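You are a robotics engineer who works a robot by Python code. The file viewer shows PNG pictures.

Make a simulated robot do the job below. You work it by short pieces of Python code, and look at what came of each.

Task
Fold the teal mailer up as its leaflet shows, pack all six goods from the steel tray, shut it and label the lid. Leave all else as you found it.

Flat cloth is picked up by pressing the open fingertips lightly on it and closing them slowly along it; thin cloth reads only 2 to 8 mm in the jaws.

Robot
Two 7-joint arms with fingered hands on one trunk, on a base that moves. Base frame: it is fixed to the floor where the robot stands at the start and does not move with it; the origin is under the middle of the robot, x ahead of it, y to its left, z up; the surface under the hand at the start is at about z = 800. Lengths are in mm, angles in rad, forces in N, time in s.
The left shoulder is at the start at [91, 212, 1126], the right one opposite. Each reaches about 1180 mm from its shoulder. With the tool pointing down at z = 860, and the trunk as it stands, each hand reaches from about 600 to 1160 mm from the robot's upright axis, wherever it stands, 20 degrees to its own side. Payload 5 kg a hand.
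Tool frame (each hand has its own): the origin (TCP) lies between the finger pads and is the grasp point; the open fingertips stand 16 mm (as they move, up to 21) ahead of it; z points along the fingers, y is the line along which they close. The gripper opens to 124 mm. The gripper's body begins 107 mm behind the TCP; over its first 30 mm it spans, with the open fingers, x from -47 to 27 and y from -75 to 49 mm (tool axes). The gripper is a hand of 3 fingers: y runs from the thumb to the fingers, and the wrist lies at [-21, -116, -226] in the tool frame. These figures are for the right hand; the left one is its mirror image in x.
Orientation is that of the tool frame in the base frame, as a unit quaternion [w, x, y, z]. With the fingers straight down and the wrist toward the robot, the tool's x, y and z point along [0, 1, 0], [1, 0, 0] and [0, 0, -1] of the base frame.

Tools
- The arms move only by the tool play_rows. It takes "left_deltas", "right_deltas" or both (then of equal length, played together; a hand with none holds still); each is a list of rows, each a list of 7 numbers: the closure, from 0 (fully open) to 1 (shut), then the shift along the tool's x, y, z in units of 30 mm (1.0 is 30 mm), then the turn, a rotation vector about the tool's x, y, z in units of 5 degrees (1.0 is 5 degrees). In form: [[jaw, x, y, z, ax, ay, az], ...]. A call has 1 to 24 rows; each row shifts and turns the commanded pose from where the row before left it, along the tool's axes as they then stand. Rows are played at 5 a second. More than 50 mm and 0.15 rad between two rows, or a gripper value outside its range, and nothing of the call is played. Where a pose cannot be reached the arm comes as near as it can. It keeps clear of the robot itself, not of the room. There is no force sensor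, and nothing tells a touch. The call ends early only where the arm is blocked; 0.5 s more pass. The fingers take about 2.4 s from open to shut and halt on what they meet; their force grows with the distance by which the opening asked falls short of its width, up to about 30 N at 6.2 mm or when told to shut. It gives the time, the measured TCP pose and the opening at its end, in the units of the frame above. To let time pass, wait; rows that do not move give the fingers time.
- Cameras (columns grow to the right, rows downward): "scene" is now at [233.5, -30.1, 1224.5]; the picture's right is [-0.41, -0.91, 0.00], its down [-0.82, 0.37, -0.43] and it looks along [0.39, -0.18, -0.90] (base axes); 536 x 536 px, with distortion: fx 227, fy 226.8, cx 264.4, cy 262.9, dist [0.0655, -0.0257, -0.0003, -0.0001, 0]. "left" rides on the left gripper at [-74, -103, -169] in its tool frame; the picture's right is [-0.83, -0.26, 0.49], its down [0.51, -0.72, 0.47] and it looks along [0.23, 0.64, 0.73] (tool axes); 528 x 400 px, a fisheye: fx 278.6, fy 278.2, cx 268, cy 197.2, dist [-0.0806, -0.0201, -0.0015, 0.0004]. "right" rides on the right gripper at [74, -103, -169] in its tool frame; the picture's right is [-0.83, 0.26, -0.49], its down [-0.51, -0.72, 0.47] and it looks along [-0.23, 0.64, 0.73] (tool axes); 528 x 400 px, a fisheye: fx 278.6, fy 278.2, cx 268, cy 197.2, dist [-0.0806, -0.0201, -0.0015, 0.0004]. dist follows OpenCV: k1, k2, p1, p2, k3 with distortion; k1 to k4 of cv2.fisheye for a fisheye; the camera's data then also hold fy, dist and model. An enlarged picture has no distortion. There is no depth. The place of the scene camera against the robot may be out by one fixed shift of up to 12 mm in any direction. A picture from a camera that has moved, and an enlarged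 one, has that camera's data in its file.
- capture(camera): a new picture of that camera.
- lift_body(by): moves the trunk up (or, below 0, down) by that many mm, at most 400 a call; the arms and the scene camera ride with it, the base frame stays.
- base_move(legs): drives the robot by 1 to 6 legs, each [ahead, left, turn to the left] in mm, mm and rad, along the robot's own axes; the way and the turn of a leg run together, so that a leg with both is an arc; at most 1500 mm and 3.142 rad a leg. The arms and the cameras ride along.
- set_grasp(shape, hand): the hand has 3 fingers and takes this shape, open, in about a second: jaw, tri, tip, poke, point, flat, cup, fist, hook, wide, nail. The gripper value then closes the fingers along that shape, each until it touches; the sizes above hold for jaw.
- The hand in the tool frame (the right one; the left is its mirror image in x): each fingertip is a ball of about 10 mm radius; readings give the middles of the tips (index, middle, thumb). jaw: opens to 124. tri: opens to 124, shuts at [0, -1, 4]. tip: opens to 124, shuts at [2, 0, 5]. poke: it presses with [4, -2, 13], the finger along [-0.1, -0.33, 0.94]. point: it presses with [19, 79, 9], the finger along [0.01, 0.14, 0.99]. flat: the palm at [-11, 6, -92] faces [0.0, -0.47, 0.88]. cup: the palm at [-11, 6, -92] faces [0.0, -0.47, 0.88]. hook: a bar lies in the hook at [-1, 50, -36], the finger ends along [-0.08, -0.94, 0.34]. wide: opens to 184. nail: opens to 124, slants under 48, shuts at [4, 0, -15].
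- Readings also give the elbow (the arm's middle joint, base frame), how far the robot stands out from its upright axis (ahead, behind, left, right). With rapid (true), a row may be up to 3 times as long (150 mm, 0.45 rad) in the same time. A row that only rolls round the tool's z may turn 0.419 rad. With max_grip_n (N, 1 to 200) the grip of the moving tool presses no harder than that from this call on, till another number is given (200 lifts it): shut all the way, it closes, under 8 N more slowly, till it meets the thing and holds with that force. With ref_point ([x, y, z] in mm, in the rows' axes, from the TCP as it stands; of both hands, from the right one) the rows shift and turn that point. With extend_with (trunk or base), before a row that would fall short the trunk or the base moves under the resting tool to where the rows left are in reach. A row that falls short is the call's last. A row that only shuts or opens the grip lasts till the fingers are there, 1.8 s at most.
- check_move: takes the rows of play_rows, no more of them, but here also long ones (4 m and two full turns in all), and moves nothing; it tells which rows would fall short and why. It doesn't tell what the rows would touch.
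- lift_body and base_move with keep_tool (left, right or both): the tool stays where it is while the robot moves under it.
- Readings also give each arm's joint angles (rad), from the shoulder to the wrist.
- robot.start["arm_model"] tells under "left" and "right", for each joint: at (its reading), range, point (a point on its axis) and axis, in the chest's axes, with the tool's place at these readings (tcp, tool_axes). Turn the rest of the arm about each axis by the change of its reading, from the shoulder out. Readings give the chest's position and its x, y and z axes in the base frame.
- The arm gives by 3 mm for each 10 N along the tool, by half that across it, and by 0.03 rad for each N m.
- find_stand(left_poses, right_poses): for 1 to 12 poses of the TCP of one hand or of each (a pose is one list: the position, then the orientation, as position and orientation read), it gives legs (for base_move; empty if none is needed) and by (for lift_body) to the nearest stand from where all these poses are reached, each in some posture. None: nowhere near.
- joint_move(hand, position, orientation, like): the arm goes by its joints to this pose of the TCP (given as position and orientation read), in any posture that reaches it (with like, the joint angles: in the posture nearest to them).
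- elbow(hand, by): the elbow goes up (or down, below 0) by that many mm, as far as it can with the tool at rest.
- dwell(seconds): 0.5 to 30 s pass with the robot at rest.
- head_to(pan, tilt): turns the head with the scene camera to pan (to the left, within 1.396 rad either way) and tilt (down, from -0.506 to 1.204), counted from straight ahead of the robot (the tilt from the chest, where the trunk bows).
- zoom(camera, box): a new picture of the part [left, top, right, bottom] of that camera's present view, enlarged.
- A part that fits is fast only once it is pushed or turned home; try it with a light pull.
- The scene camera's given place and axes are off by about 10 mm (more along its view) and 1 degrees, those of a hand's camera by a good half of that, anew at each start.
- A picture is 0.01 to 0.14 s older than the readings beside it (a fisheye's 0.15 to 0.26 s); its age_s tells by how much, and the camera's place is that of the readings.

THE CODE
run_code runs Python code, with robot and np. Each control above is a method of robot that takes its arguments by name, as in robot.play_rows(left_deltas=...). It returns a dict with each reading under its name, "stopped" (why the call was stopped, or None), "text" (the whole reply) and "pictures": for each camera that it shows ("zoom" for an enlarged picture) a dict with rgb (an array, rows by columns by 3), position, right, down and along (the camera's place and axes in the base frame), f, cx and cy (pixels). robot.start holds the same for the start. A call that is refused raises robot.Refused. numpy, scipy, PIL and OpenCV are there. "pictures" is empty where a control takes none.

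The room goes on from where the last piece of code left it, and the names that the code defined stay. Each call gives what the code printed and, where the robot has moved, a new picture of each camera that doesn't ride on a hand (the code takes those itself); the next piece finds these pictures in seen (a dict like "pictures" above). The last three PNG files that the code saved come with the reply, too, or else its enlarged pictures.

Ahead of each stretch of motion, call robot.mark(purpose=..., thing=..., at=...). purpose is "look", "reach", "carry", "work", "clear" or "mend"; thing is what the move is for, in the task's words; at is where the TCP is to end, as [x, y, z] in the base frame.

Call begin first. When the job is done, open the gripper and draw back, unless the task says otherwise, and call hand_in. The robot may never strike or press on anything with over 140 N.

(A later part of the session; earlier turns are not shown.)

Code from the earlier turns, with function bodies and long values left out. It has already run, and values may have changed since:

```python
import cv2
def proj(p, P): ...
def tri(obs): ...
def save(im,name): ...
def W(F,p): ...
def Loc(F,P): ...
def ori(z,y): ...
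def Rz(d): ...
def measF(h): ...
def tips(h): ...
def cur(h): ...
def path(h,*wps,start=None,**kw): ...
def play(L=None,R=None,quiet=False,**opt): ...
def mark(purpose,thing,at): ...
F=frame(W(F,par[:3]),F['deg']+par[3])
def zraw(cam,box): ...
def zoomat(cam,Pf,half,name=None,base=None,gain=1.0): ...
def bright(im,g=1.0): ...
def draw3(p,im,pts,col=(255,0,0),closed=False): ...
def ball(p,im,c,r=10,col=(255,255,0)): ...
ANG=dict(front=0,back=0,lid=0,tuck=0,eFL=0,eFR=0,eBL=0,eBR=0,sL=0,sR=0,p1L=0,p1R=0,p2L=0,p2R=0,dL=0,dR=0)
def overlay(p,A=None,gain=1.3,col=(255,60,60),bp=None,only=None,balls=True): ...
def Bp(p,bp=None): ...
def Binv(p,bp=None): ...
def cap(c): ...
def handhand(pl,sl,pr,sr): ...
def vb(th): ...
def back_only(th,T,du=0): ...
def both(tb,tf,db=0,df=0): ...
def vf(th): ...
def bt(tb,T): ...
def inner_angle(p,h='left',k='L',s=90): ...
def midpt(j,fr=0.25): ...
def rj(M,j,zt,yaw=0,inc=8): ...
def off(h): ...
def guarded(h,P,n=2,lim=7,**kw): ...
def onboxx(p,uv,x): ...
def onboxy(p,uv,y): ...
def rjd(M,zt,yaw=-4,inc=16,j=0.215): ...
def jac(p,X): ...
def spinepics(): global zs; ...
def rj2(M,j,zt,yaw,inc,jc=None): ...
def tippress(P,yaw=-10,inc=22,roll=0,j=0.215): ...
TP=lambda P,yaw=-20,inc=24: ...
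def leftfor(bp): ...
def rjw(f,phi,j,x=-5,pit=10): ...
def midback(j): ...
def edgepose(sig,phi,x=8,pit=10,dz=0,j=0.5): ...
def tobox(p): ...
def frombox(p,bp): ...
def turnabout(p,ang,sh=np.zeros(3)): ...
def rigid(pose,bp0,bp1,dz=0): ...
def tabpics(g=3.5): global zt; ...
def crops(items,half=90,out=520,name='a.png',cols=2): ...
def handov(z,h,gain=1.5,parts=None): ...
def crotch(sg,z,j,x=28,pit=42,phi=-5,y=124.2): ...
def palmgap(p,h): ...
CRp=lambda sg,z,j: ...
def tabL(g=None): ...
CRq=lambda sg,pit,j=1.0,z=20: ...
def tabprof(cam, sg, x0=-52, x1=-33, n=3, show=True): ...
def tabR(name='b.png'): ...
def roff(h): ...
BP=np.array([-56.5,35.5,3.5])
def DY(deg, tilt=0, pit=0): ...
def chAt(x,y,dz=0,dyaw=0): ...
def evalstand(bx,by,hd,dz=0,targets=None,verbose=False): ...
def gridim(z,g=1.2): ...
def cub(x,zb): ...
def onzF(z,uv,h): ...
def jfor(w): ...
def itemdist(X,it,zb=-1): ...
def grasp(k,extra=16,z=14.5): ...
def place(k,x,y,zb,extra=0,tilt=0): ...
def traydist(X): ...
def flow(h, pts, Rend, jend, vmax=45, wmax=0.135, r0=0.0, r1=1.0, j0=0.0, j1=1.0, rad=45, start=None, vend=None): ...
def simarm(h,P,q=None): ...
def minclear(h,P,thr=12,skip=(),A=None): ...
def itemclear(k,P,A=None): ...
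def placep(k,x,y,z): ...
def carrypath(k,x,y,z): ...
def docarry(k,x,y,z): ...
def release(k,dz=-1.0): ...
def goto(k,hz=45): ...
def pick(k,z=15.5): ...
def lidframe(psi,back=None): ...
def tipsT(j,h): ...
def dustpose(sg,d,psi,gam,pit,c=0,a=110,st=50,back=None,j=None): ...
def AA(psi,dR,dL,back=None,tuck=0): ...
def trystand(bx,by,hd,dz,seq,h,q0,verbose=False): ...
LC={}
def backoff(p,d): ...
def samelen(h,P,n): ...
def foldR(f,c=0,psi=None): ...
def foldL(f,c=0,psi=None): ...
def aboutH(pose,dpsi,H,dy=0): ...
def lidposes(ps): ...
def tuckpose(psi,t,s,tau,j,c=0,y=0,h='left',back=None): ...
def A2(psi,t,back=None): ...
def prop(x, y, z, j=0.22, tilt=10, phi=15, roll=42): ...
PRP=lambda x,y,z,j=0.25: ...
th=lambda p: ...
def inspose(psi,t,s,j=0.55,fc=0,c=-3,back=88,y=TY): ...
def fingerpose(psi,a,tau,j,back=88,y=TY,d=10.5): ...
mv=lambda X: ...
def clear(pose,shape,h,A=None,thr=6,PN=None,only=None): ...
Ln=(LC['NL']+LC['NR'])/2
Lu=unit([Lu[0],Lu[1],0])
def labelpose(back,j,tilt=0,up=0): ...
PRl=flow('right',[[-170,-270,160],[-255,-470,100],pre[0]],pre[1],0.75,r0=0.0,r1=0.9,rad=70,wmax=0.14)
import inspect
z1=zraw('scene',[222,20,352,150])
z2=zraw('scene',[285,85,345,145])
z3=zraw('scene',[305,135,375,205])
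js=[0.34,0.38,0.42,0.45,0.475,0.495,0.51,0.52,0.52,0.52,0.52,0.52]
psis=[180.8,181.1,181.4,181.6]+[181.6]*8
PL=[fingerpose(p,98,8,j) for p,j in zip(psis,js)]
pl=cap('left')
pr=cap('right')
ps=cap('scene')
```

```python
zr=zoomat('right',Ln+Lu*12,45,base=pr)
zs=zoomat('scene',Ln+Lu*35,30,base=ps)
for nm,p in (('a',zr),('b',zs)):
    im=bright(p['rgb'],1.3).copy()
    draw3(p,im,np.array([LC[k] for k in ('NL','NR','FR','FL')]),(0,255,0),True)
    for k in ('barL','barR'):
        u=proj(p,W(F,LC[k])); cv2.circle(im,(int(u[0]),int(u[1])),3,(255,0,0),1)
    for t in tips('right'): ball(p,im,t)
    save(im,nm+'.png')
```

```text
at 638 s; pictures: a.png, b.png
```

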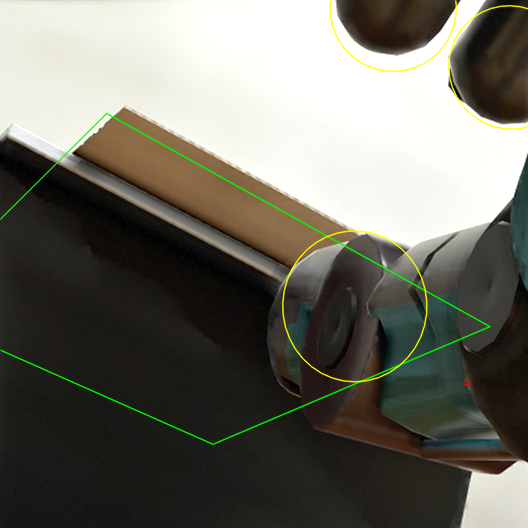

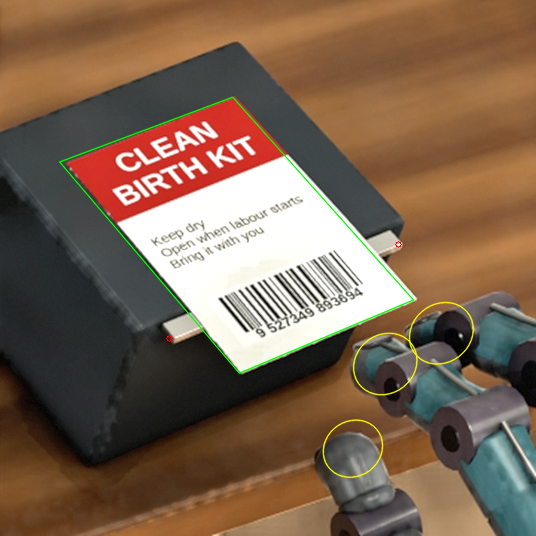

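```python
X,res=tri([(zr,np.array([124,106.])),(zs,np.array([241,373.]))]); print('NL',Loc(F,X),res)
X2,res=tri([(zr,np.array([11,124.])),(zs,np.array([169,339.]))]); print('barL',Loc(F,X2),res)
X3,res=tri([(zr,np.array([72,153.])),(zs,np.array([205,328.]))]); print('label/bar',Loc(F,X3),res)
zc=Loc(F,X)[2]
for nm,uv in (('NL',(241,373)),('NR',(415,298)),('FR',(233,98)),('FL',(66,162))):
    print(nm,onzF(zs,np.array(uv,float),zc),onzF(zs,np.array(uv,float),69))
print(onzF(zr,np.array([124,106.]),69),onzF(zr,np.array([350,228.]),69),onzF(zr,np.array([72,153.]),69))
print(Loc(F,zr['position']))
```

```text
NL [-184.65 -457.5    71.41] [1.11 1.11]
barL [-161.04 -442.7    71.18] [2.06 2.06]
label/bar [-161.57 -455.37   71.52] [0.76 0.76]
NL [-184.61 -456.22   71.41] [-182.93 -458.     69.  ]
NR [-176.66 -531.75   71.41] [-174.94 -533.85   69.  ]
FR [ -63.8  -520.48   71.41] [ -61.61 -522.54   69.  ]
FL [ -70.35 -445.93   71.41] [ -68.18 -447.66   69.  ]
[-190.39 -457.83   69.  ] [-185.8  -500.37   69.  ] [-167.75 -455.48   69.  ]
[-392.68 -434.76  -38.39]
at 638 s; pictures: none, as the robot has not moved
```

```python
Ln=np.array([-181.2,-494.0,70.8])
lp=labelpose(1.0,0.8)
lpc=(lp[0]-np.array([1.0,-0.2,0.8]),lp[1],lp[2])
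P=path('right',(lpc[0]-Lu*10,lpc[1],0.78,2),(lpc[0],lpc[1],0.8,2))
print([p[0].round(1) for p in P]); print(minclear('right',P,10))
mark('reach','label',lpc[0])
r=play(None,P)
pr=cap('right'); ps=cap('scene')
zr=zoomat('right',Ln+Lu*12,45,base=pr); zs=zoomat('scene',Ln+Lu*35,30,base=ps)
save(bright(zr['rgb'],1.3),'a.png'); save(bright(zs['rgb'],1.1),'b.png')
```

```text
[array([-202.3, -494.2,   69.5]), array([-186.9, -492.2,   70. ]), array([-181.9, -491.8,   70. ]), array([-176.9, -491.3,   70. ])]
{}
TEXT: ["right joints allow a turn about the tool's z of: [2.443, -5.411]"]
t 639.1
left at [-101.18   35.71   89.65] off [ 0.99 -0.35  1.95] rot off [ 0.35 -0.53 -0.13] w 59.6 q [ 0.68  0.38 -0.71  2.09  0.06 -1.46  0.69] elb [-523.  365.  114.]
   tips [[-62.2, 24.8, 90.4], [-60.7, 47.5, 90.4], [-141.1, 38.5, 79.6]]
right at [-176.46 -489.69   70.15] off [0.44 1.62 0.15] rot off [0.11 0.02 0.46] w 25.6 q [-0.09  0.85 -0.23  1.55  0.89  1.23 -0.11] elb [-750. -584.  215.]
   tips [[-172.0, -481.6, 92.2], [-170.1, -505.5, 92.3], [-173.1, -489.4, 46.2]]
at 639 s; pictures: scene, a.png, b.png
```

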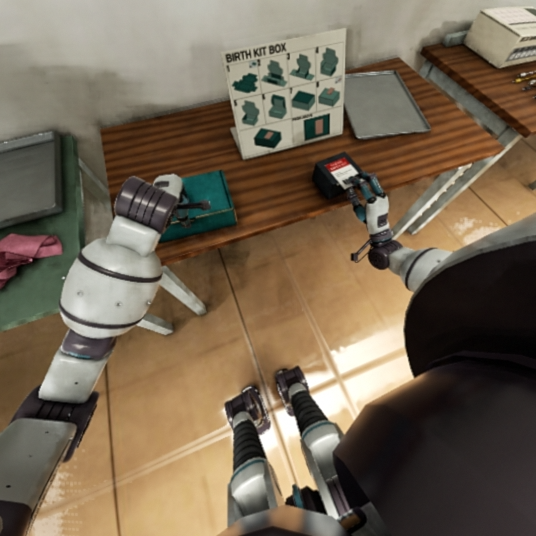

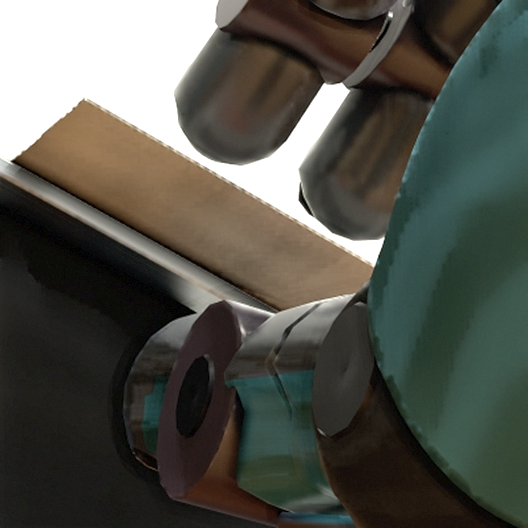

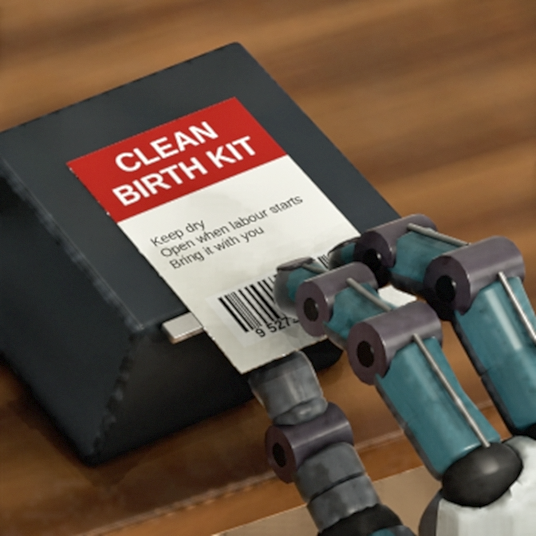

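```python
c=cur('right'); tgt=c[0]+np.array([1.2,-1.0,1.3])
P=[(c[0]+(tgt-c[0])*min(1,(i+1)/2),c[1],j) for i,j in enumerate([0.86,0.92,0.97,1.0,1.0])]
mark('reach','label',tgt)
r=play(None,P,max_grip_n=20)
pr=cap('right'); ps=cap('scene')
zr=zoomat('right',Ln+Lu*12,45,base=pr); zs=zoomat('scene',Ln+Lu*35,30,base=ps)
save(bright(zr['rgb'],1.3),'a.png'); save(bright(zs['rgb'],1.1),'b.png')
```

```text
TEXT: ["right joints allow a turn about the tool's z of: [2.443, -5.411]"]
t 641.4
left at [-101.41   35.43   89.25] off [ 0.75 -0.62  1.55] rot off [ 0.35 -0.53 -0.13] w 60.1 q [ 0.68  0.38 -0.71  2.09  0.06 -1.46  0.69] elb [-523.  365.  114.]
   tips [[-61.4, 24.7, 90.1], [-59.9, 48.6, 90.1], [-141.4, 38.2, 79.2]]
right at [-174.3  -490.31   72.25] off [1.4  2.01 0.95] rot off [-0.05 -0.07  0.3 ] w 4.0 q [-0.09  0.85 -0.23  1.55  0.89  1.23 -0.11] elb [-748. -588.  218.]
   tips [[-170.9, -481.0, 79.9], [-169.1, -504.9, 81.8], [-173.0, -488.9, 65.0]]
at 641 s; pictures: scene, a.png, b.png
```

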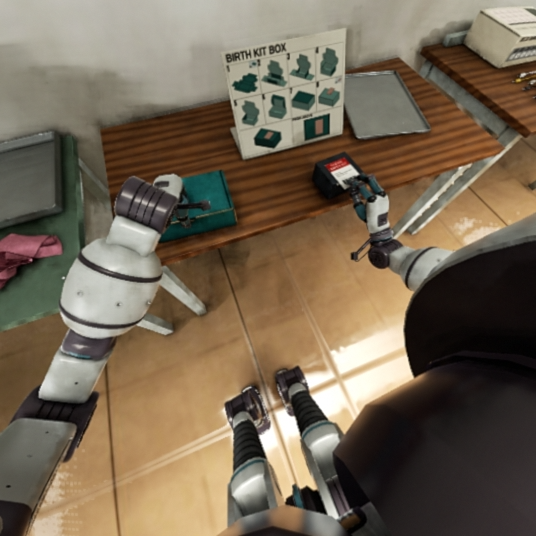

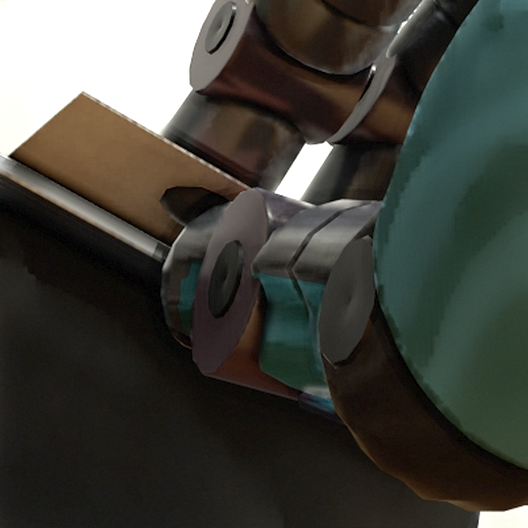

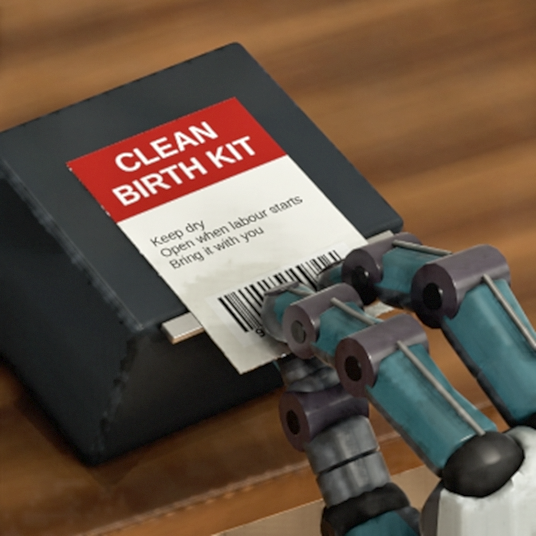

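```python
G0=measF('right'); 
c=cur('right'); P=[(c[0]-Lu*b+np.array([0,0,u]),c[1],1.0) for b,u in ((3,2),(8,6),(15,12))]
mark('carry','label',P[-1][0])
r=play(None,P)
pr=cap('right'); ps=cap('scene')
zr=zoomat('right',Ln+Lu*25+[0,0,12],70,base=pr); zs2=zoomat('scene',Ln+Lu*35,30,base=ps)
save(bright(zr['rgb'],1.3),'a.png'); save(bright(zs2['rgb'],1.1),'b.png')
```

```text
TEXT: ["right joints allow a turn about the tool's z of: [2.443, -5.411]"]
t 642.5
left at [-100.94   35.26   89.65] off [ 1.22 -0.8   1.95] rot off [ 0.35 -0.53 -0.13] w 59.8 q [ 0.68  0.38 -0.71  2.09  0.06 -1.46  0.69] elb [-523.  365.  114.]
   tips [[-60.9, 24.5, 90.5], [-59.5, 48.4, 90.5], [-140.9, 38.0, 79.6]]
right at [-188.86 -492.92   82.65] off [ 1.78  0.74 -0.65] rot off [-0.09  0.16  0.3 ] w 1.2 q [-0.15  0.88 -0.19  1.61  0.9   1.23 -0.13] elb [-762. -595.  230.]
   tips [[-185.8, -484.9, 90.1], [-183.4, -507.7, 90.6], [-186.7, -493.0, 75.1]]
at 643 s; pictures: scene, a.png, b.png
```

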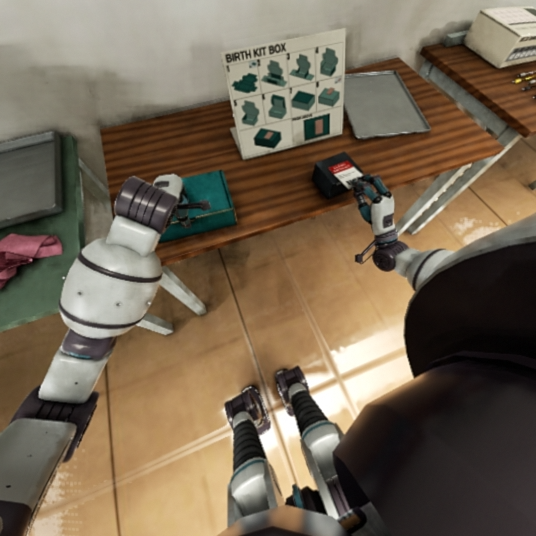

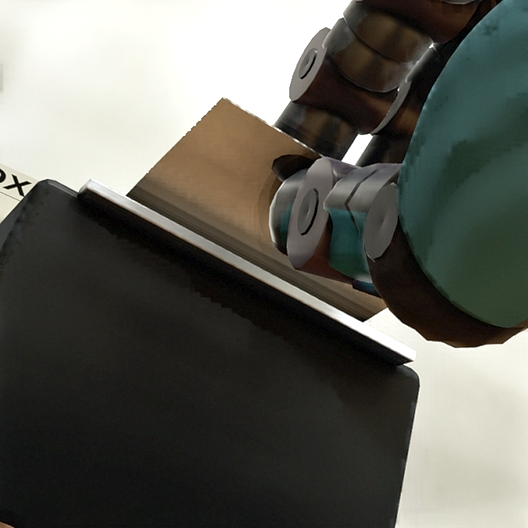

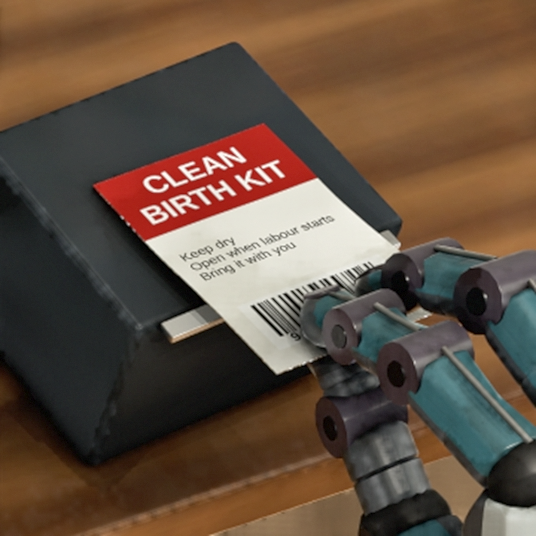

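```python
LABEL_ON=False
def pinpose(x,y,z,yaw,tau,j,h='left'):
    b=np.radians(tau); R=Rz(yaw)@ori([np.sin(b),0,-np.cos(b)],[np.cos(b),0,np.sin(b)])
    T=tipsT(j,h); t=(T[0]+T[1])/2
    return (Bp(np.array([x,y,z])-R@t),Rz(BP[2])@R,j)
def placepose(x,y,z,tilt,yaw=0,j=1.0):
    # pinch point (tool [-2,0,4.5]) at box (x,y,z)
    a=np.radians(tilt); R=Rz(yaw)@ori([np.cos(a),0,-np.sin(a)],[0,0,1])
    return (Bp(np.array([x,y,z])-R@np.array([-2,0,4.5])),Rz(BP[2])@R,j)
rel=[fingerpose(181.0,98,8,0.48),fingerpose(179,98,8,0.45),fingerpose(174,98,8,0.44)]
for yaw in (-30,-45,-60,-75,-90):
  for tau in (0,10):
    hv=pinpose(45,45,135,yaw,tau,0.9); pn=pinpose(42,-20,91,yaw,tau,0.9)
    P=rel+flow('left',[rel[-1][0]+[0,0,35],hv[0]],hv[1],0.9,r0=0.2,j0=0.3,start=rel[-1])+path('left',pn,start=hv)
    q,e,m,dq=simarm('left',P); print(yaw,tau,len(P),q.round(2) if q.ndim==1 else q[-1].round(2),e,m,dq)
for tilt in (5,10,14.5,20,30):
    pp=placepose(-47,-20.5,105,tilt); P=path('right',(pp[0]+[0,0,60],pp[1],1.0),pp)
    q,e,m,dq=simarm('right',P); print('R',tilt,q.round(2) if q.ndim==1 else q[-1].round(2),e,m,dq,clear(pp,'jaw','right',thr=14))
```

```text
-30 0 11 [ 0.93  0.36 -0.72  1.77  0.6  -1.34  0.17] 0.0 0.38 0.14
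-30 10 11 [ 0.85  0.42 -0.72  1.84  0.56 -1.14  0.19] 0.0 0.38 0.14
-45 0 13 [ 0.98  0.4  -0.75  1.71  0.83 -1.29 -0.1 ] 0.0 0.38 0.15
-45 10 13 [ 0.92  0.46 -0.74  1.77  0.86 -1.08 -0.13] 0.0 0.38 0.17
-60 0 15 [ 1.04  0.41 -0.78  1.62  1.05 -1.28 -0.4 ] 0.0 0.38 0.16
-60 10 15 [ 0.99  0.48 -0.76  1.66  1.15 -1.09 -0.47] 0.0 0.38 0.19
-75 0 18 [ 1.11  0.4  -0.81  1.52  1.23 -1.34 -0.7 ] 0.0 0.38 0.16
-75 10 18 [ 1.05  0.45 -0.78  1.52  1.38 -1.2  -0.8 ] 0.0 0.38 0.18
-90 0 20 [ 1.17  0.37 -0.84  1.4   1.37 -1.43 -0.98] 0.0 0.38 0.16
-90 10 20 [ 1.13  0.39 -0.8   1.37  1.52 -1.36 -1.08] 0.0 0.38 0.18
R 5 [ 0.19  0.1  -0.55  1.71  0.81  0.86 -0.99] 0.0 0.47 0.09 {'th-front': -10.2, 'th-lid': -9.2, 'th-tuck': -9.0}
R 10 [ 0.16  0.07 -0.52  1.78  0.9   0.76 -1.09] 0.0 0.42 0.09 {'th-front': -7.0, 'th-lid': -6.9, 'th-tuck': -5.8}
R 14.5 [ 0.13  0.04 -0.49  1.83  0.99  0.67 -1.19] 0.0 0.37 0.1 {'th-front': -3.6, 'th-lid': -4.8, 'th-tuck': -2.8}
R 20 [ 0.1  -0.02 -0.44  1.89  1.11  0.55 -1.34] 0.0 0.27 0.12 {'th-front': 0.8, 'th-lid': -2.0, 'th-tuck': 1.0}
R 30 [ 0.02 -0.24 -0.29  1.98  1.45  0.29 -1.81] 0.0 0.14 0.29 {'th-front': 7.9, 'th-lid': 1.1, 'th-tuck': 6.2}
at 643 s; pictures: none, as the robot has not moved
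```

```python
hv=pinpose(45,45,140,-60,0,0.85)
PL=rel+flow('left',[rel[-1][0]+[0,0,40],hv[0]],hv[1],0.85,r0=0.25,j0=0.3,start=rel[-1],wmax=0.14)
c=cur('right'); ppre=placepose(-75,-20.5,200,0)
PR=flow('right',[c[0]+[-8,0,85],np.array([-185,-300,195.])],Rz(-3)@c[1],1.0,r0=0.4,vmax=30)
print(len(PL),len(PR)); print(minclear('left',PL[3:],12)); print(minclear('right',PR,12)); print(simarm('right',PR)[1:])
print([p[0].round().tolist() for p in PR])
```

```text
14 10
{}
{}
(np.float64(0.0), np.float64(0.44), np.float64(0.08))
[[-193.0, -494.0, 108.0], [-196.0, -493.0, 136.0], [-197.0, -481.0, 161.0], [-196.0, -456.0, 173.0], [-194.0, -429.0, 177.0], [-192.0, -401.0, 181.0], [-190.0, -373.0, 185.0], [-188.0, -345.0, 189.0], [-186.0, -318.0, 193.0], [-185.0, -300.0, 195.0]]
at 643 s; pictures: none, as the robot has not moved
```

```python
mark('carry','label',PR[-1][0])
r=play(PL,PR)
pr=cap('right'); ps=cap('scene'); pl=cap('left')
save(np.hstack([pl['rgb'],pr['rgb']]),'h0.png')
zb=zoomat('scene',Bp([0,0,60]),60,base=ps); save(bright(zb['rgb'],1.2),'a.png')
zl=zoomat('scene',measF('right')[0]+[55,0,-15],45,base=ps); save(gridim(zl,1.0),'b.png')
```

```text
TEXT: ["left joints allow a turn about the tool's z of: [2.793, -1.92]", "right joints allow a turn about the tool's z of: [2.618, -2.793]"]
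t 646.0
left at [-13.25  73.77 146.65] off [ 0.04 -0.65  1.65] rot off [-0.13 -0.3  -0.29] w 19.8 q [ 1.06  0.49 -0.69  1.66  1.13 -1.36 -0.45] elb [-397.  415.  231.]
   tips [[-12.5, 55.6, 141.7], [9.8, 62.5, 143.7], [-21.1, 90.8, 143.8]]
right at [-183.42 -300.57  195.85] off [ 1.58 -0.57  0.85] rot off [-0.05 -0.07  0.18] w 1.4 q [-0.13  0.71 -0.23  2.07  1.01  0.93 -0.64] elb [-782. -541.  177.]
   tips [[-179.9, -292.7, 203.3], [-178.8, -315.6, 203.8], [-181.2, -300.8, 188.4]]
at 646 s; pictures: scene, h0.png, a.png, b.png
```

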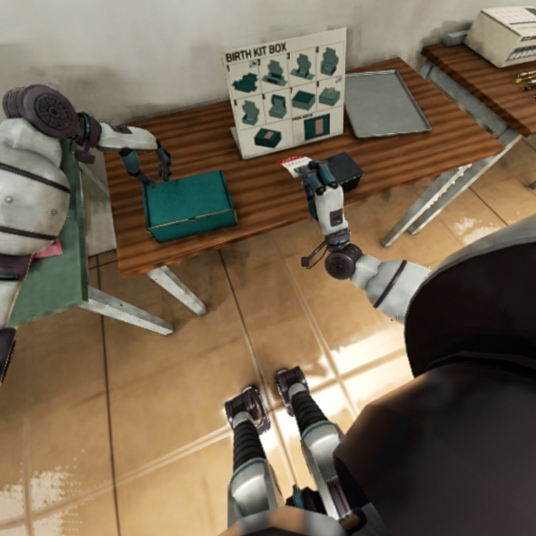

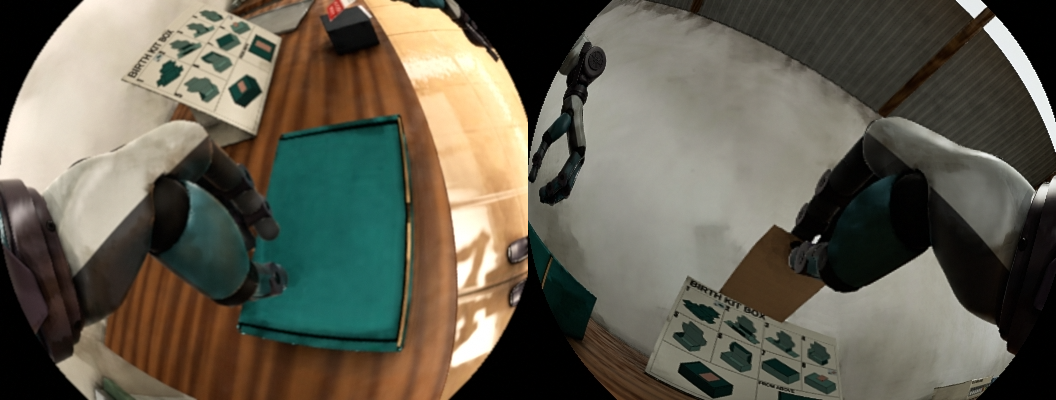

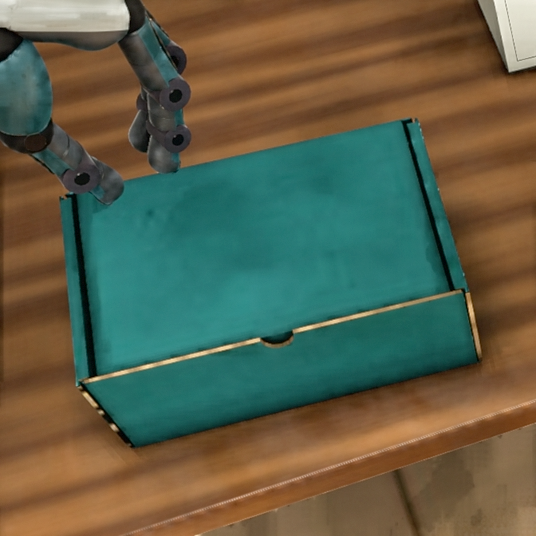

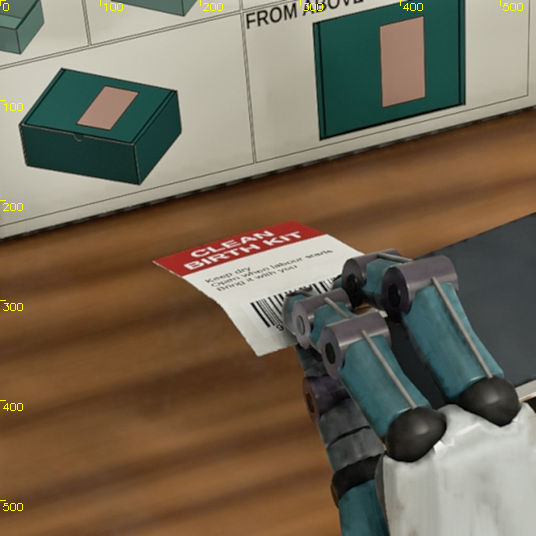

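```python
pR=measF('right')[0]
zl=zoomat('scene',pR+[45,0,-15],26,base=ps); save(gridim(zl,1.0),'a.png')
zr=zoomat('right',pR+[45,0,-15],65,base=pr); save(gridim(zr,1.3),'b.png')
save(overlay(zb,{'front':89,'lid':91},only=['lid','front','sL','sR','p1L','p1R','base']),'c.png')
```

```text
at 646 s; pictures: a.png, b.png, c.png
```

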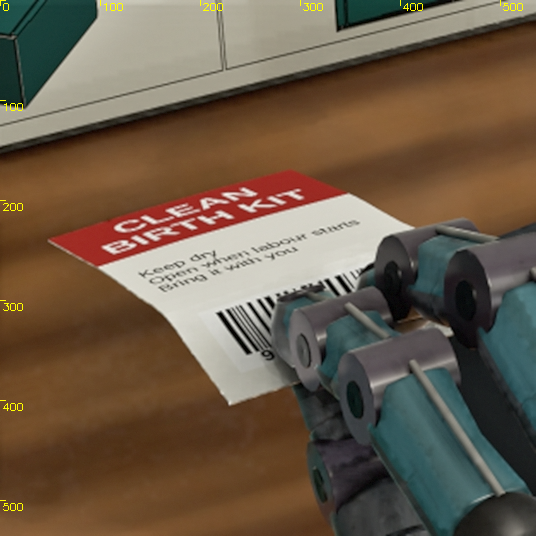

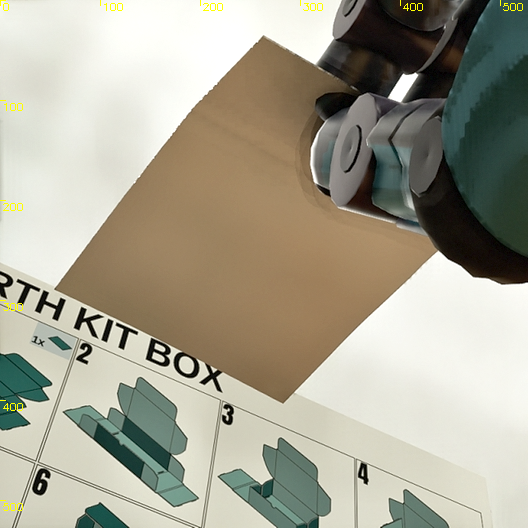

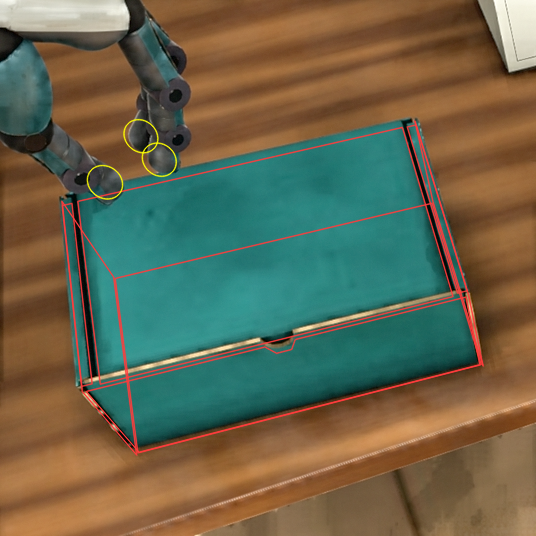

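```python
pm,Rm=measF('right'); LT={}
for nm,a,b in (('NL',(230,404),(263,36)),('FL',(47,240),(54,292)),('FR',(297,170),(284,403)),('kinkL',(165,315),(185,116))):
    X,res=tri([(zl,np.array(a,float)),(zr,np.array(b,float))]); X=Loc(F,X); LT[nm]=Rm.T@(X-pm); print(nm,X.round(1),res.round(1),'tool',LT[nm].round(1))
print(np.linalg.norm(LT['FL']-LT['FR']),np.linalg.norm(LT['FL']-LT['NL']))
zlb=zoomat('left',Bp([0,0,80]),135,base=pl); save(gridim(zlb,1.2),'a.png'); save(gridim(zb,1.2),'b.png')
save(overlay(zlb,{'front':89,'lid':91},only=['lid','front','sL','sR','p1L','p1R']),'c.png')
```

```text
NL [-190.7 -265.5  195.5] [1.2 1.2] tool [35.3 -0.3 -5.9]
FL [ -84.4 -260.9  159.8] [0.9 0.9] tool [ 35.6 -36.1 100.5]
FR [ -83.4 -337.   158.2] [0.4 0.4] tool [-40.4 -37.8  98.5]
kinkL [-152.1 -264.2  190.4] [0.4 0.4] tool [35.1 -5.4 32.7]
76.09201318112785 112.20112176246285
at 646 s; pictures: a.png, b.png, c.png
```

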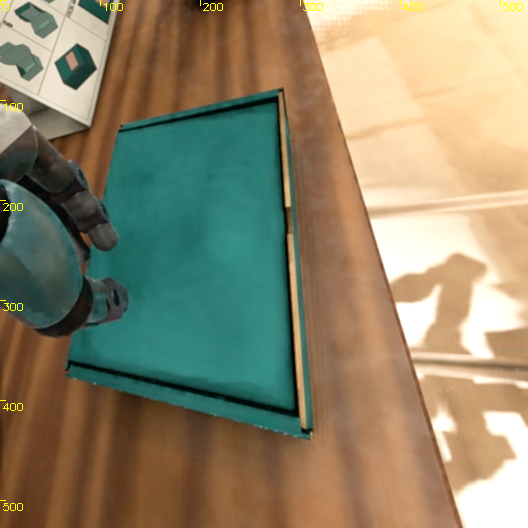

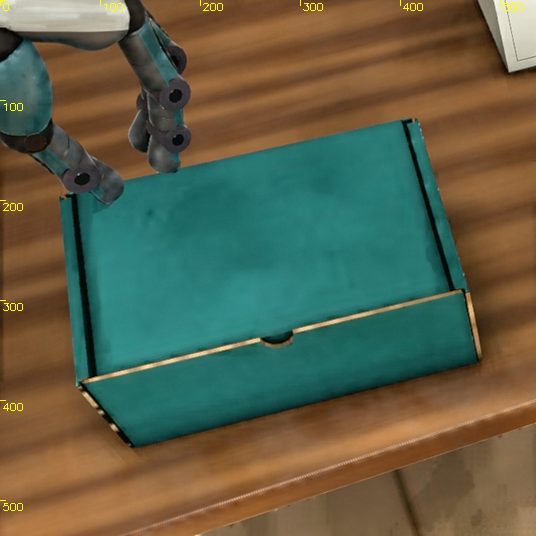

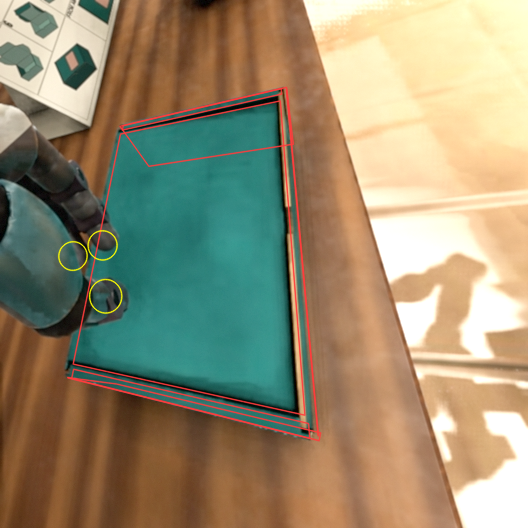

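```python
CC={}
for nm,a,b in (('FL',(77,384),(312,437)),('FR',(469,291),(283,89)),('BR',(418,119),(119,126)),('BL',(60,197),(66,374))):
    X,res=tri([(zb,np.array(a,float)),(zlb,np.array(b,float))]); X=Loc(F,X); CC[nm]=X; print(nm,X.round(1),res.round(1),'box',Binv(X).round(1), 'left only',Binv(onzF(zlb,np.array(b,float),83)).round(1),'scene only',Binv(onzF(zb,np.array(a,float),83)).round(1))
ctr=np.mean(list(CC.values()),axis=0); d=(CC['FL']-CC['FR']+CC['BL']-CC['BR']); print(ctr,np.degrees(np.arctan2(-d[0],d[1])))
```

```text
FL [-120.4  149.3   87.6] [0.7 0.7] box [-80.2 126.7  87.6] left only [-79.8 126.3  83. ] scene only [-76.7 129.2  83. ]
FR [-137.6 -104.7   81. ] [1. 1.] box [ -79.5 -127.8   81. ] left only [ -80.2 -124.7   83. ] scene only [ -80.1 -128.3   83. ]
BR [  26.9 -118.3   79.8] [0.4 0.4] box [  85.5 -129.9   79.8] left only [  82.9 -126.4   83. ] scene only [  82.6 -129.8   83. ]
BL [ 38.2 136.3  89.3] [0.2 0.2] box [ 79.  124.8  89.3] left only [ 83.7 125.   83. ] scene only [ 85.8 127.5  83. ]
[-48.24  15.66  84.45] -3.2092606669111787
at 646 s; pictures: none, as the robot has not moved
```

```python
BP=np.array([-47.7,16.8,-3.7]); ANG['front']=89.0; ANG['lid']=90.5
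hvR=placepose(-34,-20.5,142,10)
wp=placepose(-40,-45,185,6)
PR=flow('right',[wp[0],hvR[0]],hvR[1],1.0,vmax=35,rad=40)
print(len(PR),minclear('right',PR,15),simarm('right',PR)[1:]); print([Binv(p[0]).round().tolist() for p in PR])
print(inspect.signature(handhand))
mark('carry','label',hvR[0])
r=play(None,PR)
pr=cap('right'); ps=cap('scene'); pl=cap('left')
def tgt(p,im):
    draw3(p,im,np.array([Bp([x,y,81.6]) for x,y in ((57.5,17.5),(57.5,-58.5),(-57.5,-58.5),(-57.5,17.5))]),(255,255,0),True); return im
zs=zoomat('scene',Bp([0,-20,100]),45,base=ps); save(tgt(zs,gridim(zs,1.1)),'a.png')
zl=zoomat('left',Bp([10,-20,100]),100,base=pl); save(tgt(zl,gridim(zl,1.1)),'b.png')
zr=zoomat('right',Bp([10,-20,100]),75,base=pr); save(tgt(zr,gridim(zr,1.3)),'c.png')
```

```text
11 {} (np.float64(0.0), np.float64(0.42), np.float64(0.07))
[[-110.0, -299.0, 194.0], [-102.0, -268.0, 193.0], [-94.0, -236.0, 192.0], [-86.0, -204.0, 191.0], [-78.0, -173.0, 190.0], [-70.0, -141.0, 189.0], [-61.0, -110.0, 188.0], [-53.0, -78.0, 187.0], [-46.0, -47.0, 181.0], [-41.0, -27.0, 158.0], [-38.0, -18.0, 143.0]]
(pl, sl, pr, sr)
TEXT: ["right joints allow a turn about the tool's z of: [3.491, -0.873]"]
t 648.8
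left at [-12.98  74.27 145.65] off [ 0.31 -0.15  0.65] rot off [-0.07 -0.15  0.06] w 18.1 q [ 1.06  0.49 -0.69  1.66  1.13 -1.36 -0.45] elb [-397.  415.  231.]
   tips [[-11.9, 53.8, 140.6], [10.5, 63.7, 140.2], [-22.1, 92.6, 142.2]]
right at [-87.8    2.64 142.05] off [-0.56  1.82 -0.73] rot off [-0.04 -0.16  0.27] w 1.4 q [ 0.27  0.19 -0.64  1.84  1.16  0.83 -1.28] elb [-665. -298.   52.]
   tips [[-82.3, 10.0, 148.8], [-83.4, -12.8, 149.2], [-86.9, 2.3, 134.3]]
at 649 s; pictures: scene, a.png, b.png, c.png
```

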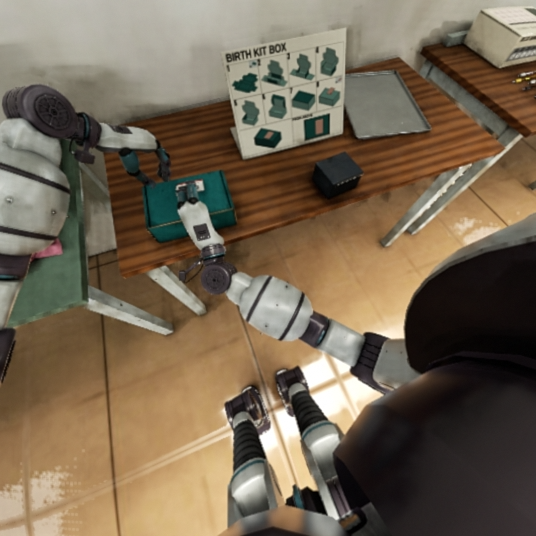

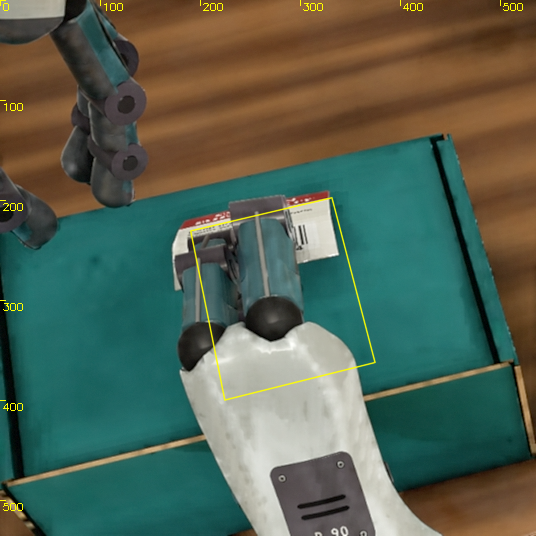

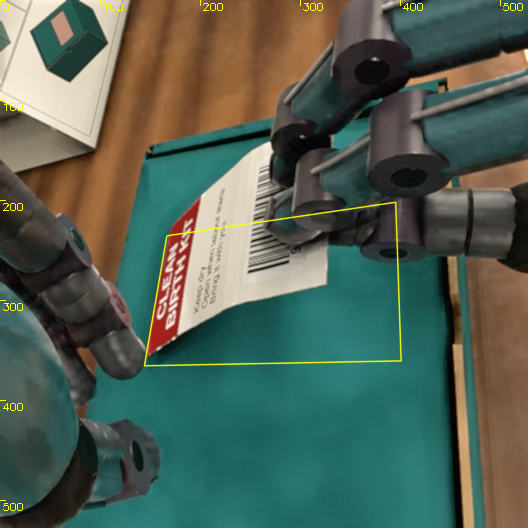

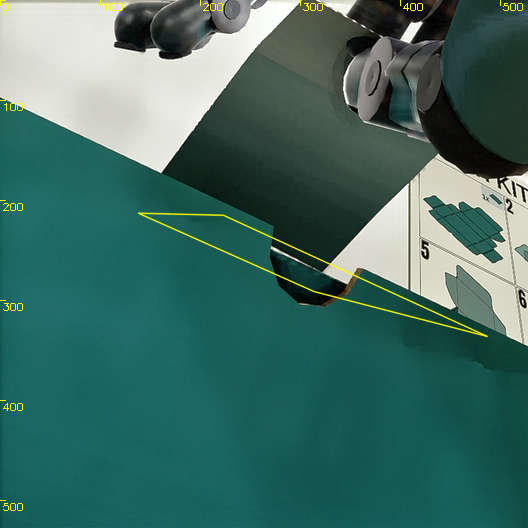

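```python
zl2=zoomat('left',Bp([45,-20,90]),45,base=pl); zs2=zoomat('scene',Bp([20,-20,110]),22,base=ps)
save(tgt(zl2,gridim(zl2,1.2)),'a.png'); save(tgt(zs2,gridim(zs2,1.2)),'b.png')
for nm,a,b in (('FL',(181,222),(146,357)),('FR',(328,192),(168,232)),('NL',(175,290),(328,285))):
    X,res=tri([(zs,np.array(a,float)),(zl,np.array(b,float))]); print(nm,Binv(Loc(F,X)).round(1),res.round(1))
X,res=tri([(zr,np.array((297,5),float)),(zl,np.array((328,285),float))]); print('NL r/l',Binv(Loc(F,X)).round(1),res.round(1))
```

```text
FL [49.2 18.7 95.6] [0.6 0.6]
FR [ 54.7 -57.5  87. ] [1. 1.]
NL [-44.6  17.1 146.5] [0.4 0.4]
NL r/l [-43.4  16.9 142.1] [1.8 1.8]
at 649 s; pictures: a.png, b.png
```

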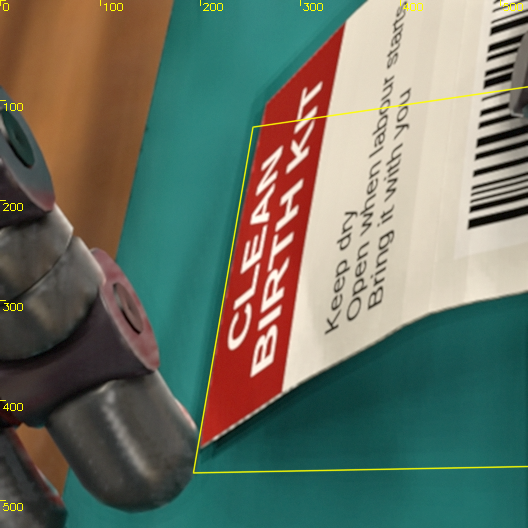

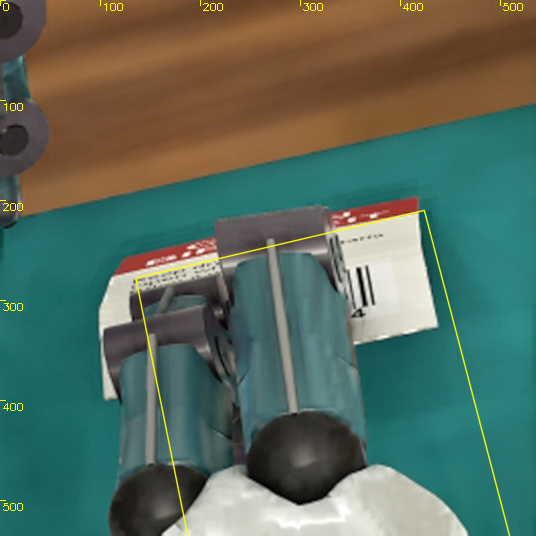

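```python
PR=[placepose(*a) for a in ((-31,-21.5,137,10),(-32,-21.5,131,11),(-35,-21.5,124,13),(-38,-21.5,118,15),(-40,-21.5,113,17))]
ab=pinpose(42,-27,116,-60,0,0.97)
PL=path('left',(pinpose(45,-5,135,-60,0,0.95)+(3,)),ab+(2,))
print(minclear('right',PR,12),minclear('left',PL,12)); print(handhand(PL[-1],'jaw',PR[-1],'jaw'))
print([Binv(ab[0]+ab[1]@t).round(1) for t in tipsT(0.97,'left')])
mark('carry','label',PR[-1][0])
r=play(PL,PR)
def look3(c=[5,-20,90]):
    global pr,ps,pl,zs,zl,zr
    pr=cap('right'); ps=cap('scene'); pl=cap('left')
    zs=zoomat('scene',Bp(c),38,base=ps); save(tgt(zs,gridim(zs,1.1)),'a.png')
    zl=zoomat('left',Bp(c),110,base=pl); save(tgt(zl,gridim(zl,1.1)),'b.png')
    zr=zoomat('right',Bp(c),75,base=pr); save(tgt(zr,gridim(zr,1.4)),'c.png')
    for h in ('left','right'): print(h,[Binv(t).round(1).tolist() for t in tips(h)])
look3()
```

```text
{'th-front': 5.9, 'th-lid': 5.8, 'th-tuck': 8.1} {}
40.899311918733254
[array([ 31.6, -33. , 116. ]), array([ 52.4, -21. , 116. ]), array([ 26.2,  -7.6, 117. ])]
TEXT: ["left joints allow a turn about the tool's z of: [2.793, -1.92]", "right joints allow a turn about the tool's z of: [3.491, -1.745]"]
t 650.2
left at [-15.89  -3.   121.45] off [0.47 1.04 0.45] rot off [-0.07 -0.15 -0.27] w 6.3 q [ 1.06  0.38 -0.76  1.63  1.03 -1.33 -0.38] elb [-380.  371.  213.]
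   tips [[-19.3, -14.8, 117.3], [2.5, -6.9, 117.5], [-20.1, 4.6, 119.2]]
right at [-93.42   0.47 114.25] off [-0.25  0.27 -0.07] rot off [ 0.09 -0.17  0.28] w 1.4 q [ 0.25  0.2  -0.66  1.86  1.32  0.81 -1.4 ] elb [-673. -303.   50.]
   tips [[-87.2, 7.8, 120.3], [-88.2, -15.1, 120.6], [-93.5, 0.2, 106.4]]
left [[30.3, -29.7, 117.3], [51.6, -20.4, 117.5], [28.4, -10.3, 119.2]]
right [[-38.8, -11.5, 120.3], [-38.4, -34.4, 120.6], [-44.6, -19.5, 106.4]]
at 650 s; pictures: scene, a.png, b.png, c.png
```

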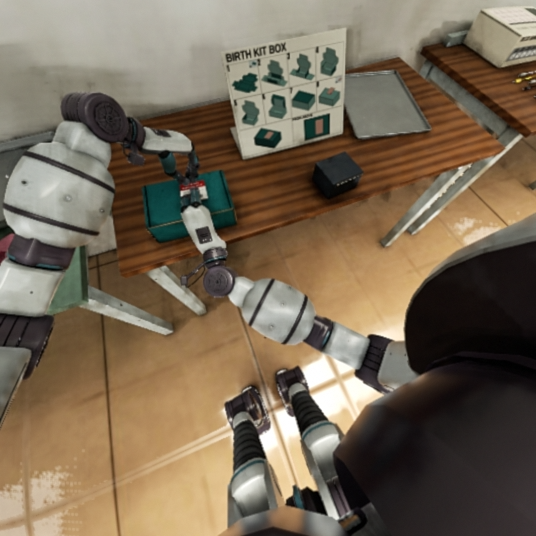

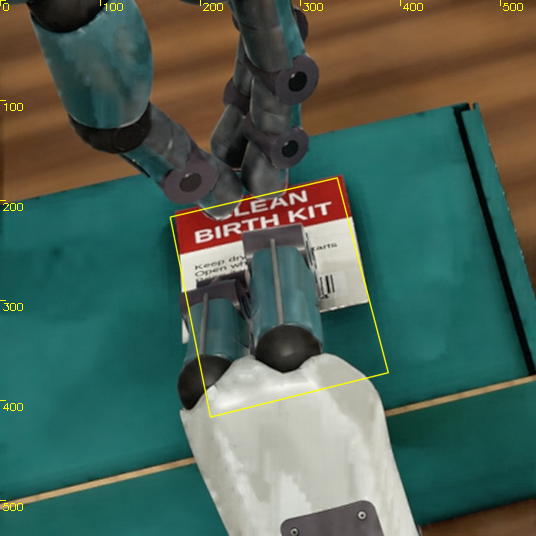

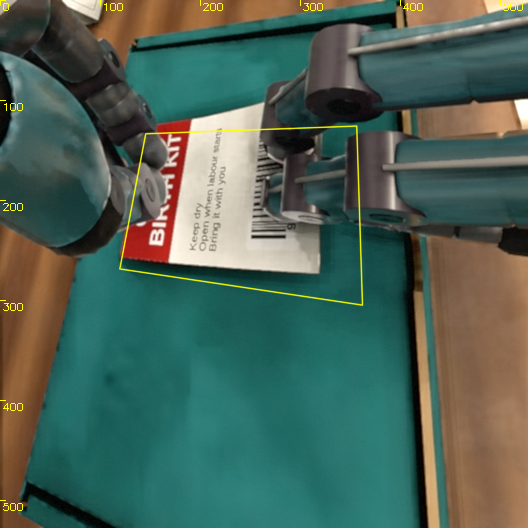

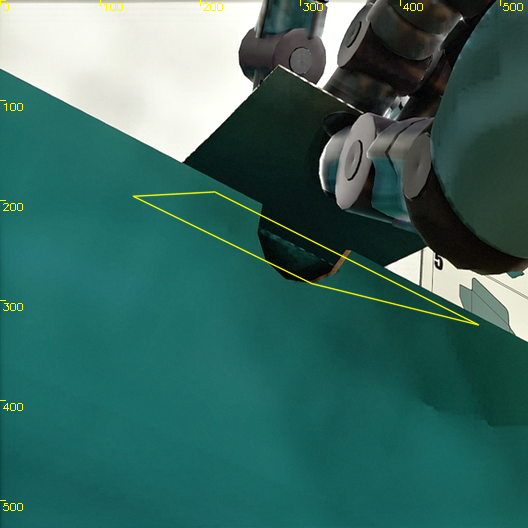

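```python
PL=[pinpose(41,-27,z,-60,0,0.97) for z in (105,97,93,90,88,88)]
mark('work','label',PL[-1][0])
r=play(PL,None)
look3()
```

```text
TEXT: ["left joints allow a turn about the tool's z of: [2.793, -1.571]"]
t 651.5
left at [-16.61  -3.73  96.45] off [0.75 0.25 3.45] rot off [-0.07 -0.15 -0.27] w 3.4 q [ 1.04  0.38 -0.76  1.61  1.02 -1.3  -0.4 ] elb [-386.  370.  202.]
   tips [[-19.0, -18.2, 92.3], [1.4, -7.3, 91.6], [-22.2, 6.6, 92.0]]
right at [-93.68   0.29 113.75] off [-0.51  0.09 -0.57] rot off [-0.03 -0.31  0.2 ] w 1.3 q [ 0.25  0.2  -0.66  1.86  1.32  0.81 -1.4 ] elb [-673. -303.   50.]
   tips [[-87.4, 7.6, 119.8], [-88.5, -15.3, 120.2], [-93.7, -0.0, 105.9]]
left [[30.9, -33.0, 92.3], [50.5, -20.9, 91.6], [26.1, -8.6, 92.0]]
right [[-39.0, -11.7, 119.8], [-38.7, -34.6, 120.2], [-44.9, -19.7, 105.9]]
at 652 s; pictures: scene, a.png, b.png, c.png
```

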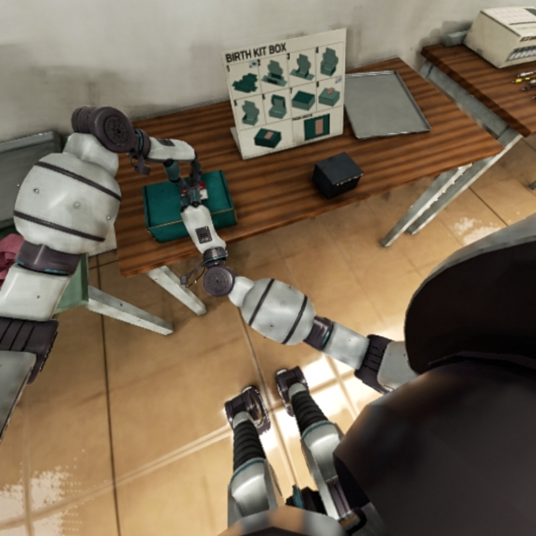

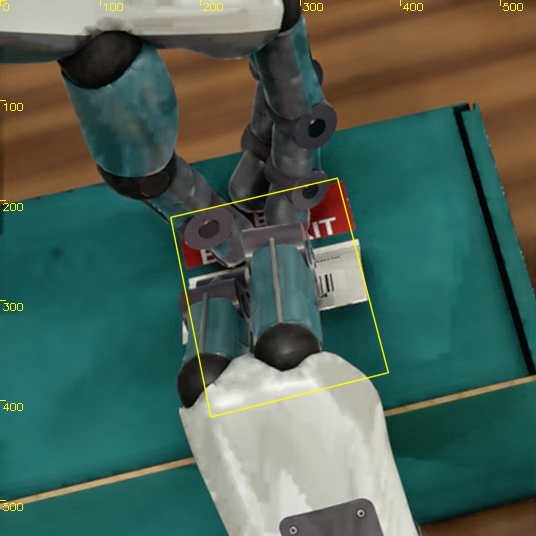

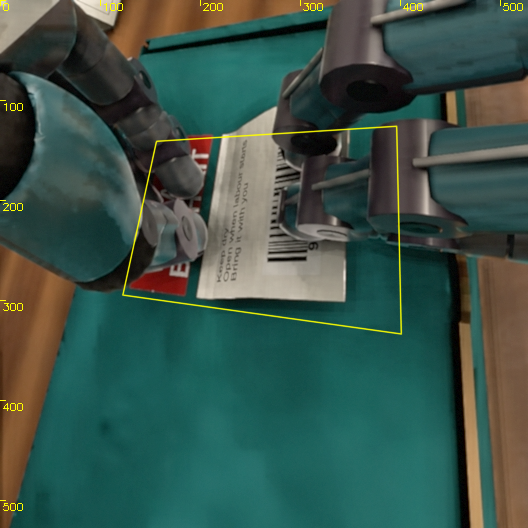

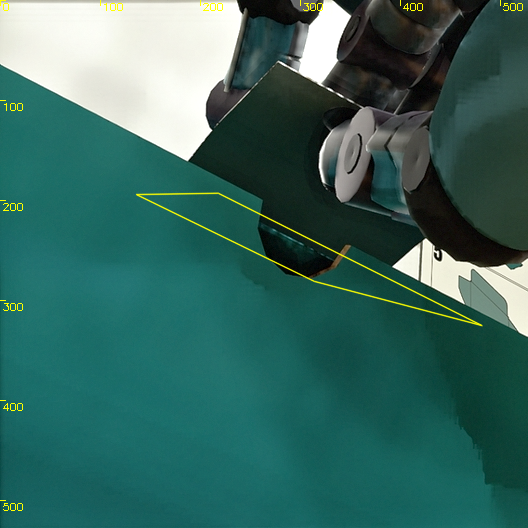

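```python
c=cur('right'); Ry=c[1][:,1]; bx=Rz(BP[2])@np.array([1.,0,0])
PR=[(c[0]+Ry*1.0,c[1],0.95),(c[0]+Ry*4.5,c[1],0.90),(c[0]+Ry*7,c[1],0.87)]
e=PR[-1][0]
PR+=[(e-bx*b+np.array([0,0,u]),c[1],0.87) for b,u in ((6,0.5),(16,2),(28,4),(40,6))]
print(minclear('right',PR,10)); print([Binv(p[0]+p[1]@tipsT(p[2],'right')[2]).round(1).tolist() for p in PR]); print(simarm('right',PR)[1:])
mark('clear','label',PR[-1][0])
r=play(None,PR)
look3()
```

```text
{'th-front': 4.4, 'th-lid': 3.9, 'th-tuck': 6.8}
[[-44.3, -19.5, 100.6], [-44.1, -19.5, 101.0], [-43.9, -19.5, 101.6], [-49.9, -19.5, 102.1], [-59.9, -19.5, 103.6], [-71.9, -19.5, 105.6], [-83.9, -19.5, 107.6]]
(np.float64(0.0), np.float64(0.57), np.float64(0.02))
TEXT: ["right joints allow a turn about the tool's z of: [0.873, -1.745]"]
t 653.8
left at [-16.35  -4.28  96.15] off [ 1.02 -0.3   3.15] rot off [-0.11 -0.04 -0.27] w 3.7 q [ 1.04  0.38 -0.76  1.61  1.02 -1.3  -0.4 ] elb [-389.  369.  204.]
   tips [[-20.2, -13.5, 91.8], [0.4, -3.5, 92.7], [-20.3, 2.4, 95.4]]
right at [-130.38    3.14  125.85] off [ 0.67  0.5  -1.16] rot off [ 0.09 -0.17  0.28] w 17.8 q [ 0.2   0.23 -0.69  1.94  1.33  0.85 -1.44] elb [-694. -315.   50.]
   tips [[-120.3, 11.7, 141.4], [-121.2, -13.4, 140.6], [-132.8, 3.7, 107.7]]
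left [[29.4, -28.5, 91.8], [49.3, -17.1, 92.7], [28.3, -12.6, 95.4]]
right [[-72.2, -9.7, 141.4], [-71.4, -34.8, 140.6], [-84.1, -18.5, 107.7]]
at 655 s; pictures: scene, a.png, b.png, c.png
```

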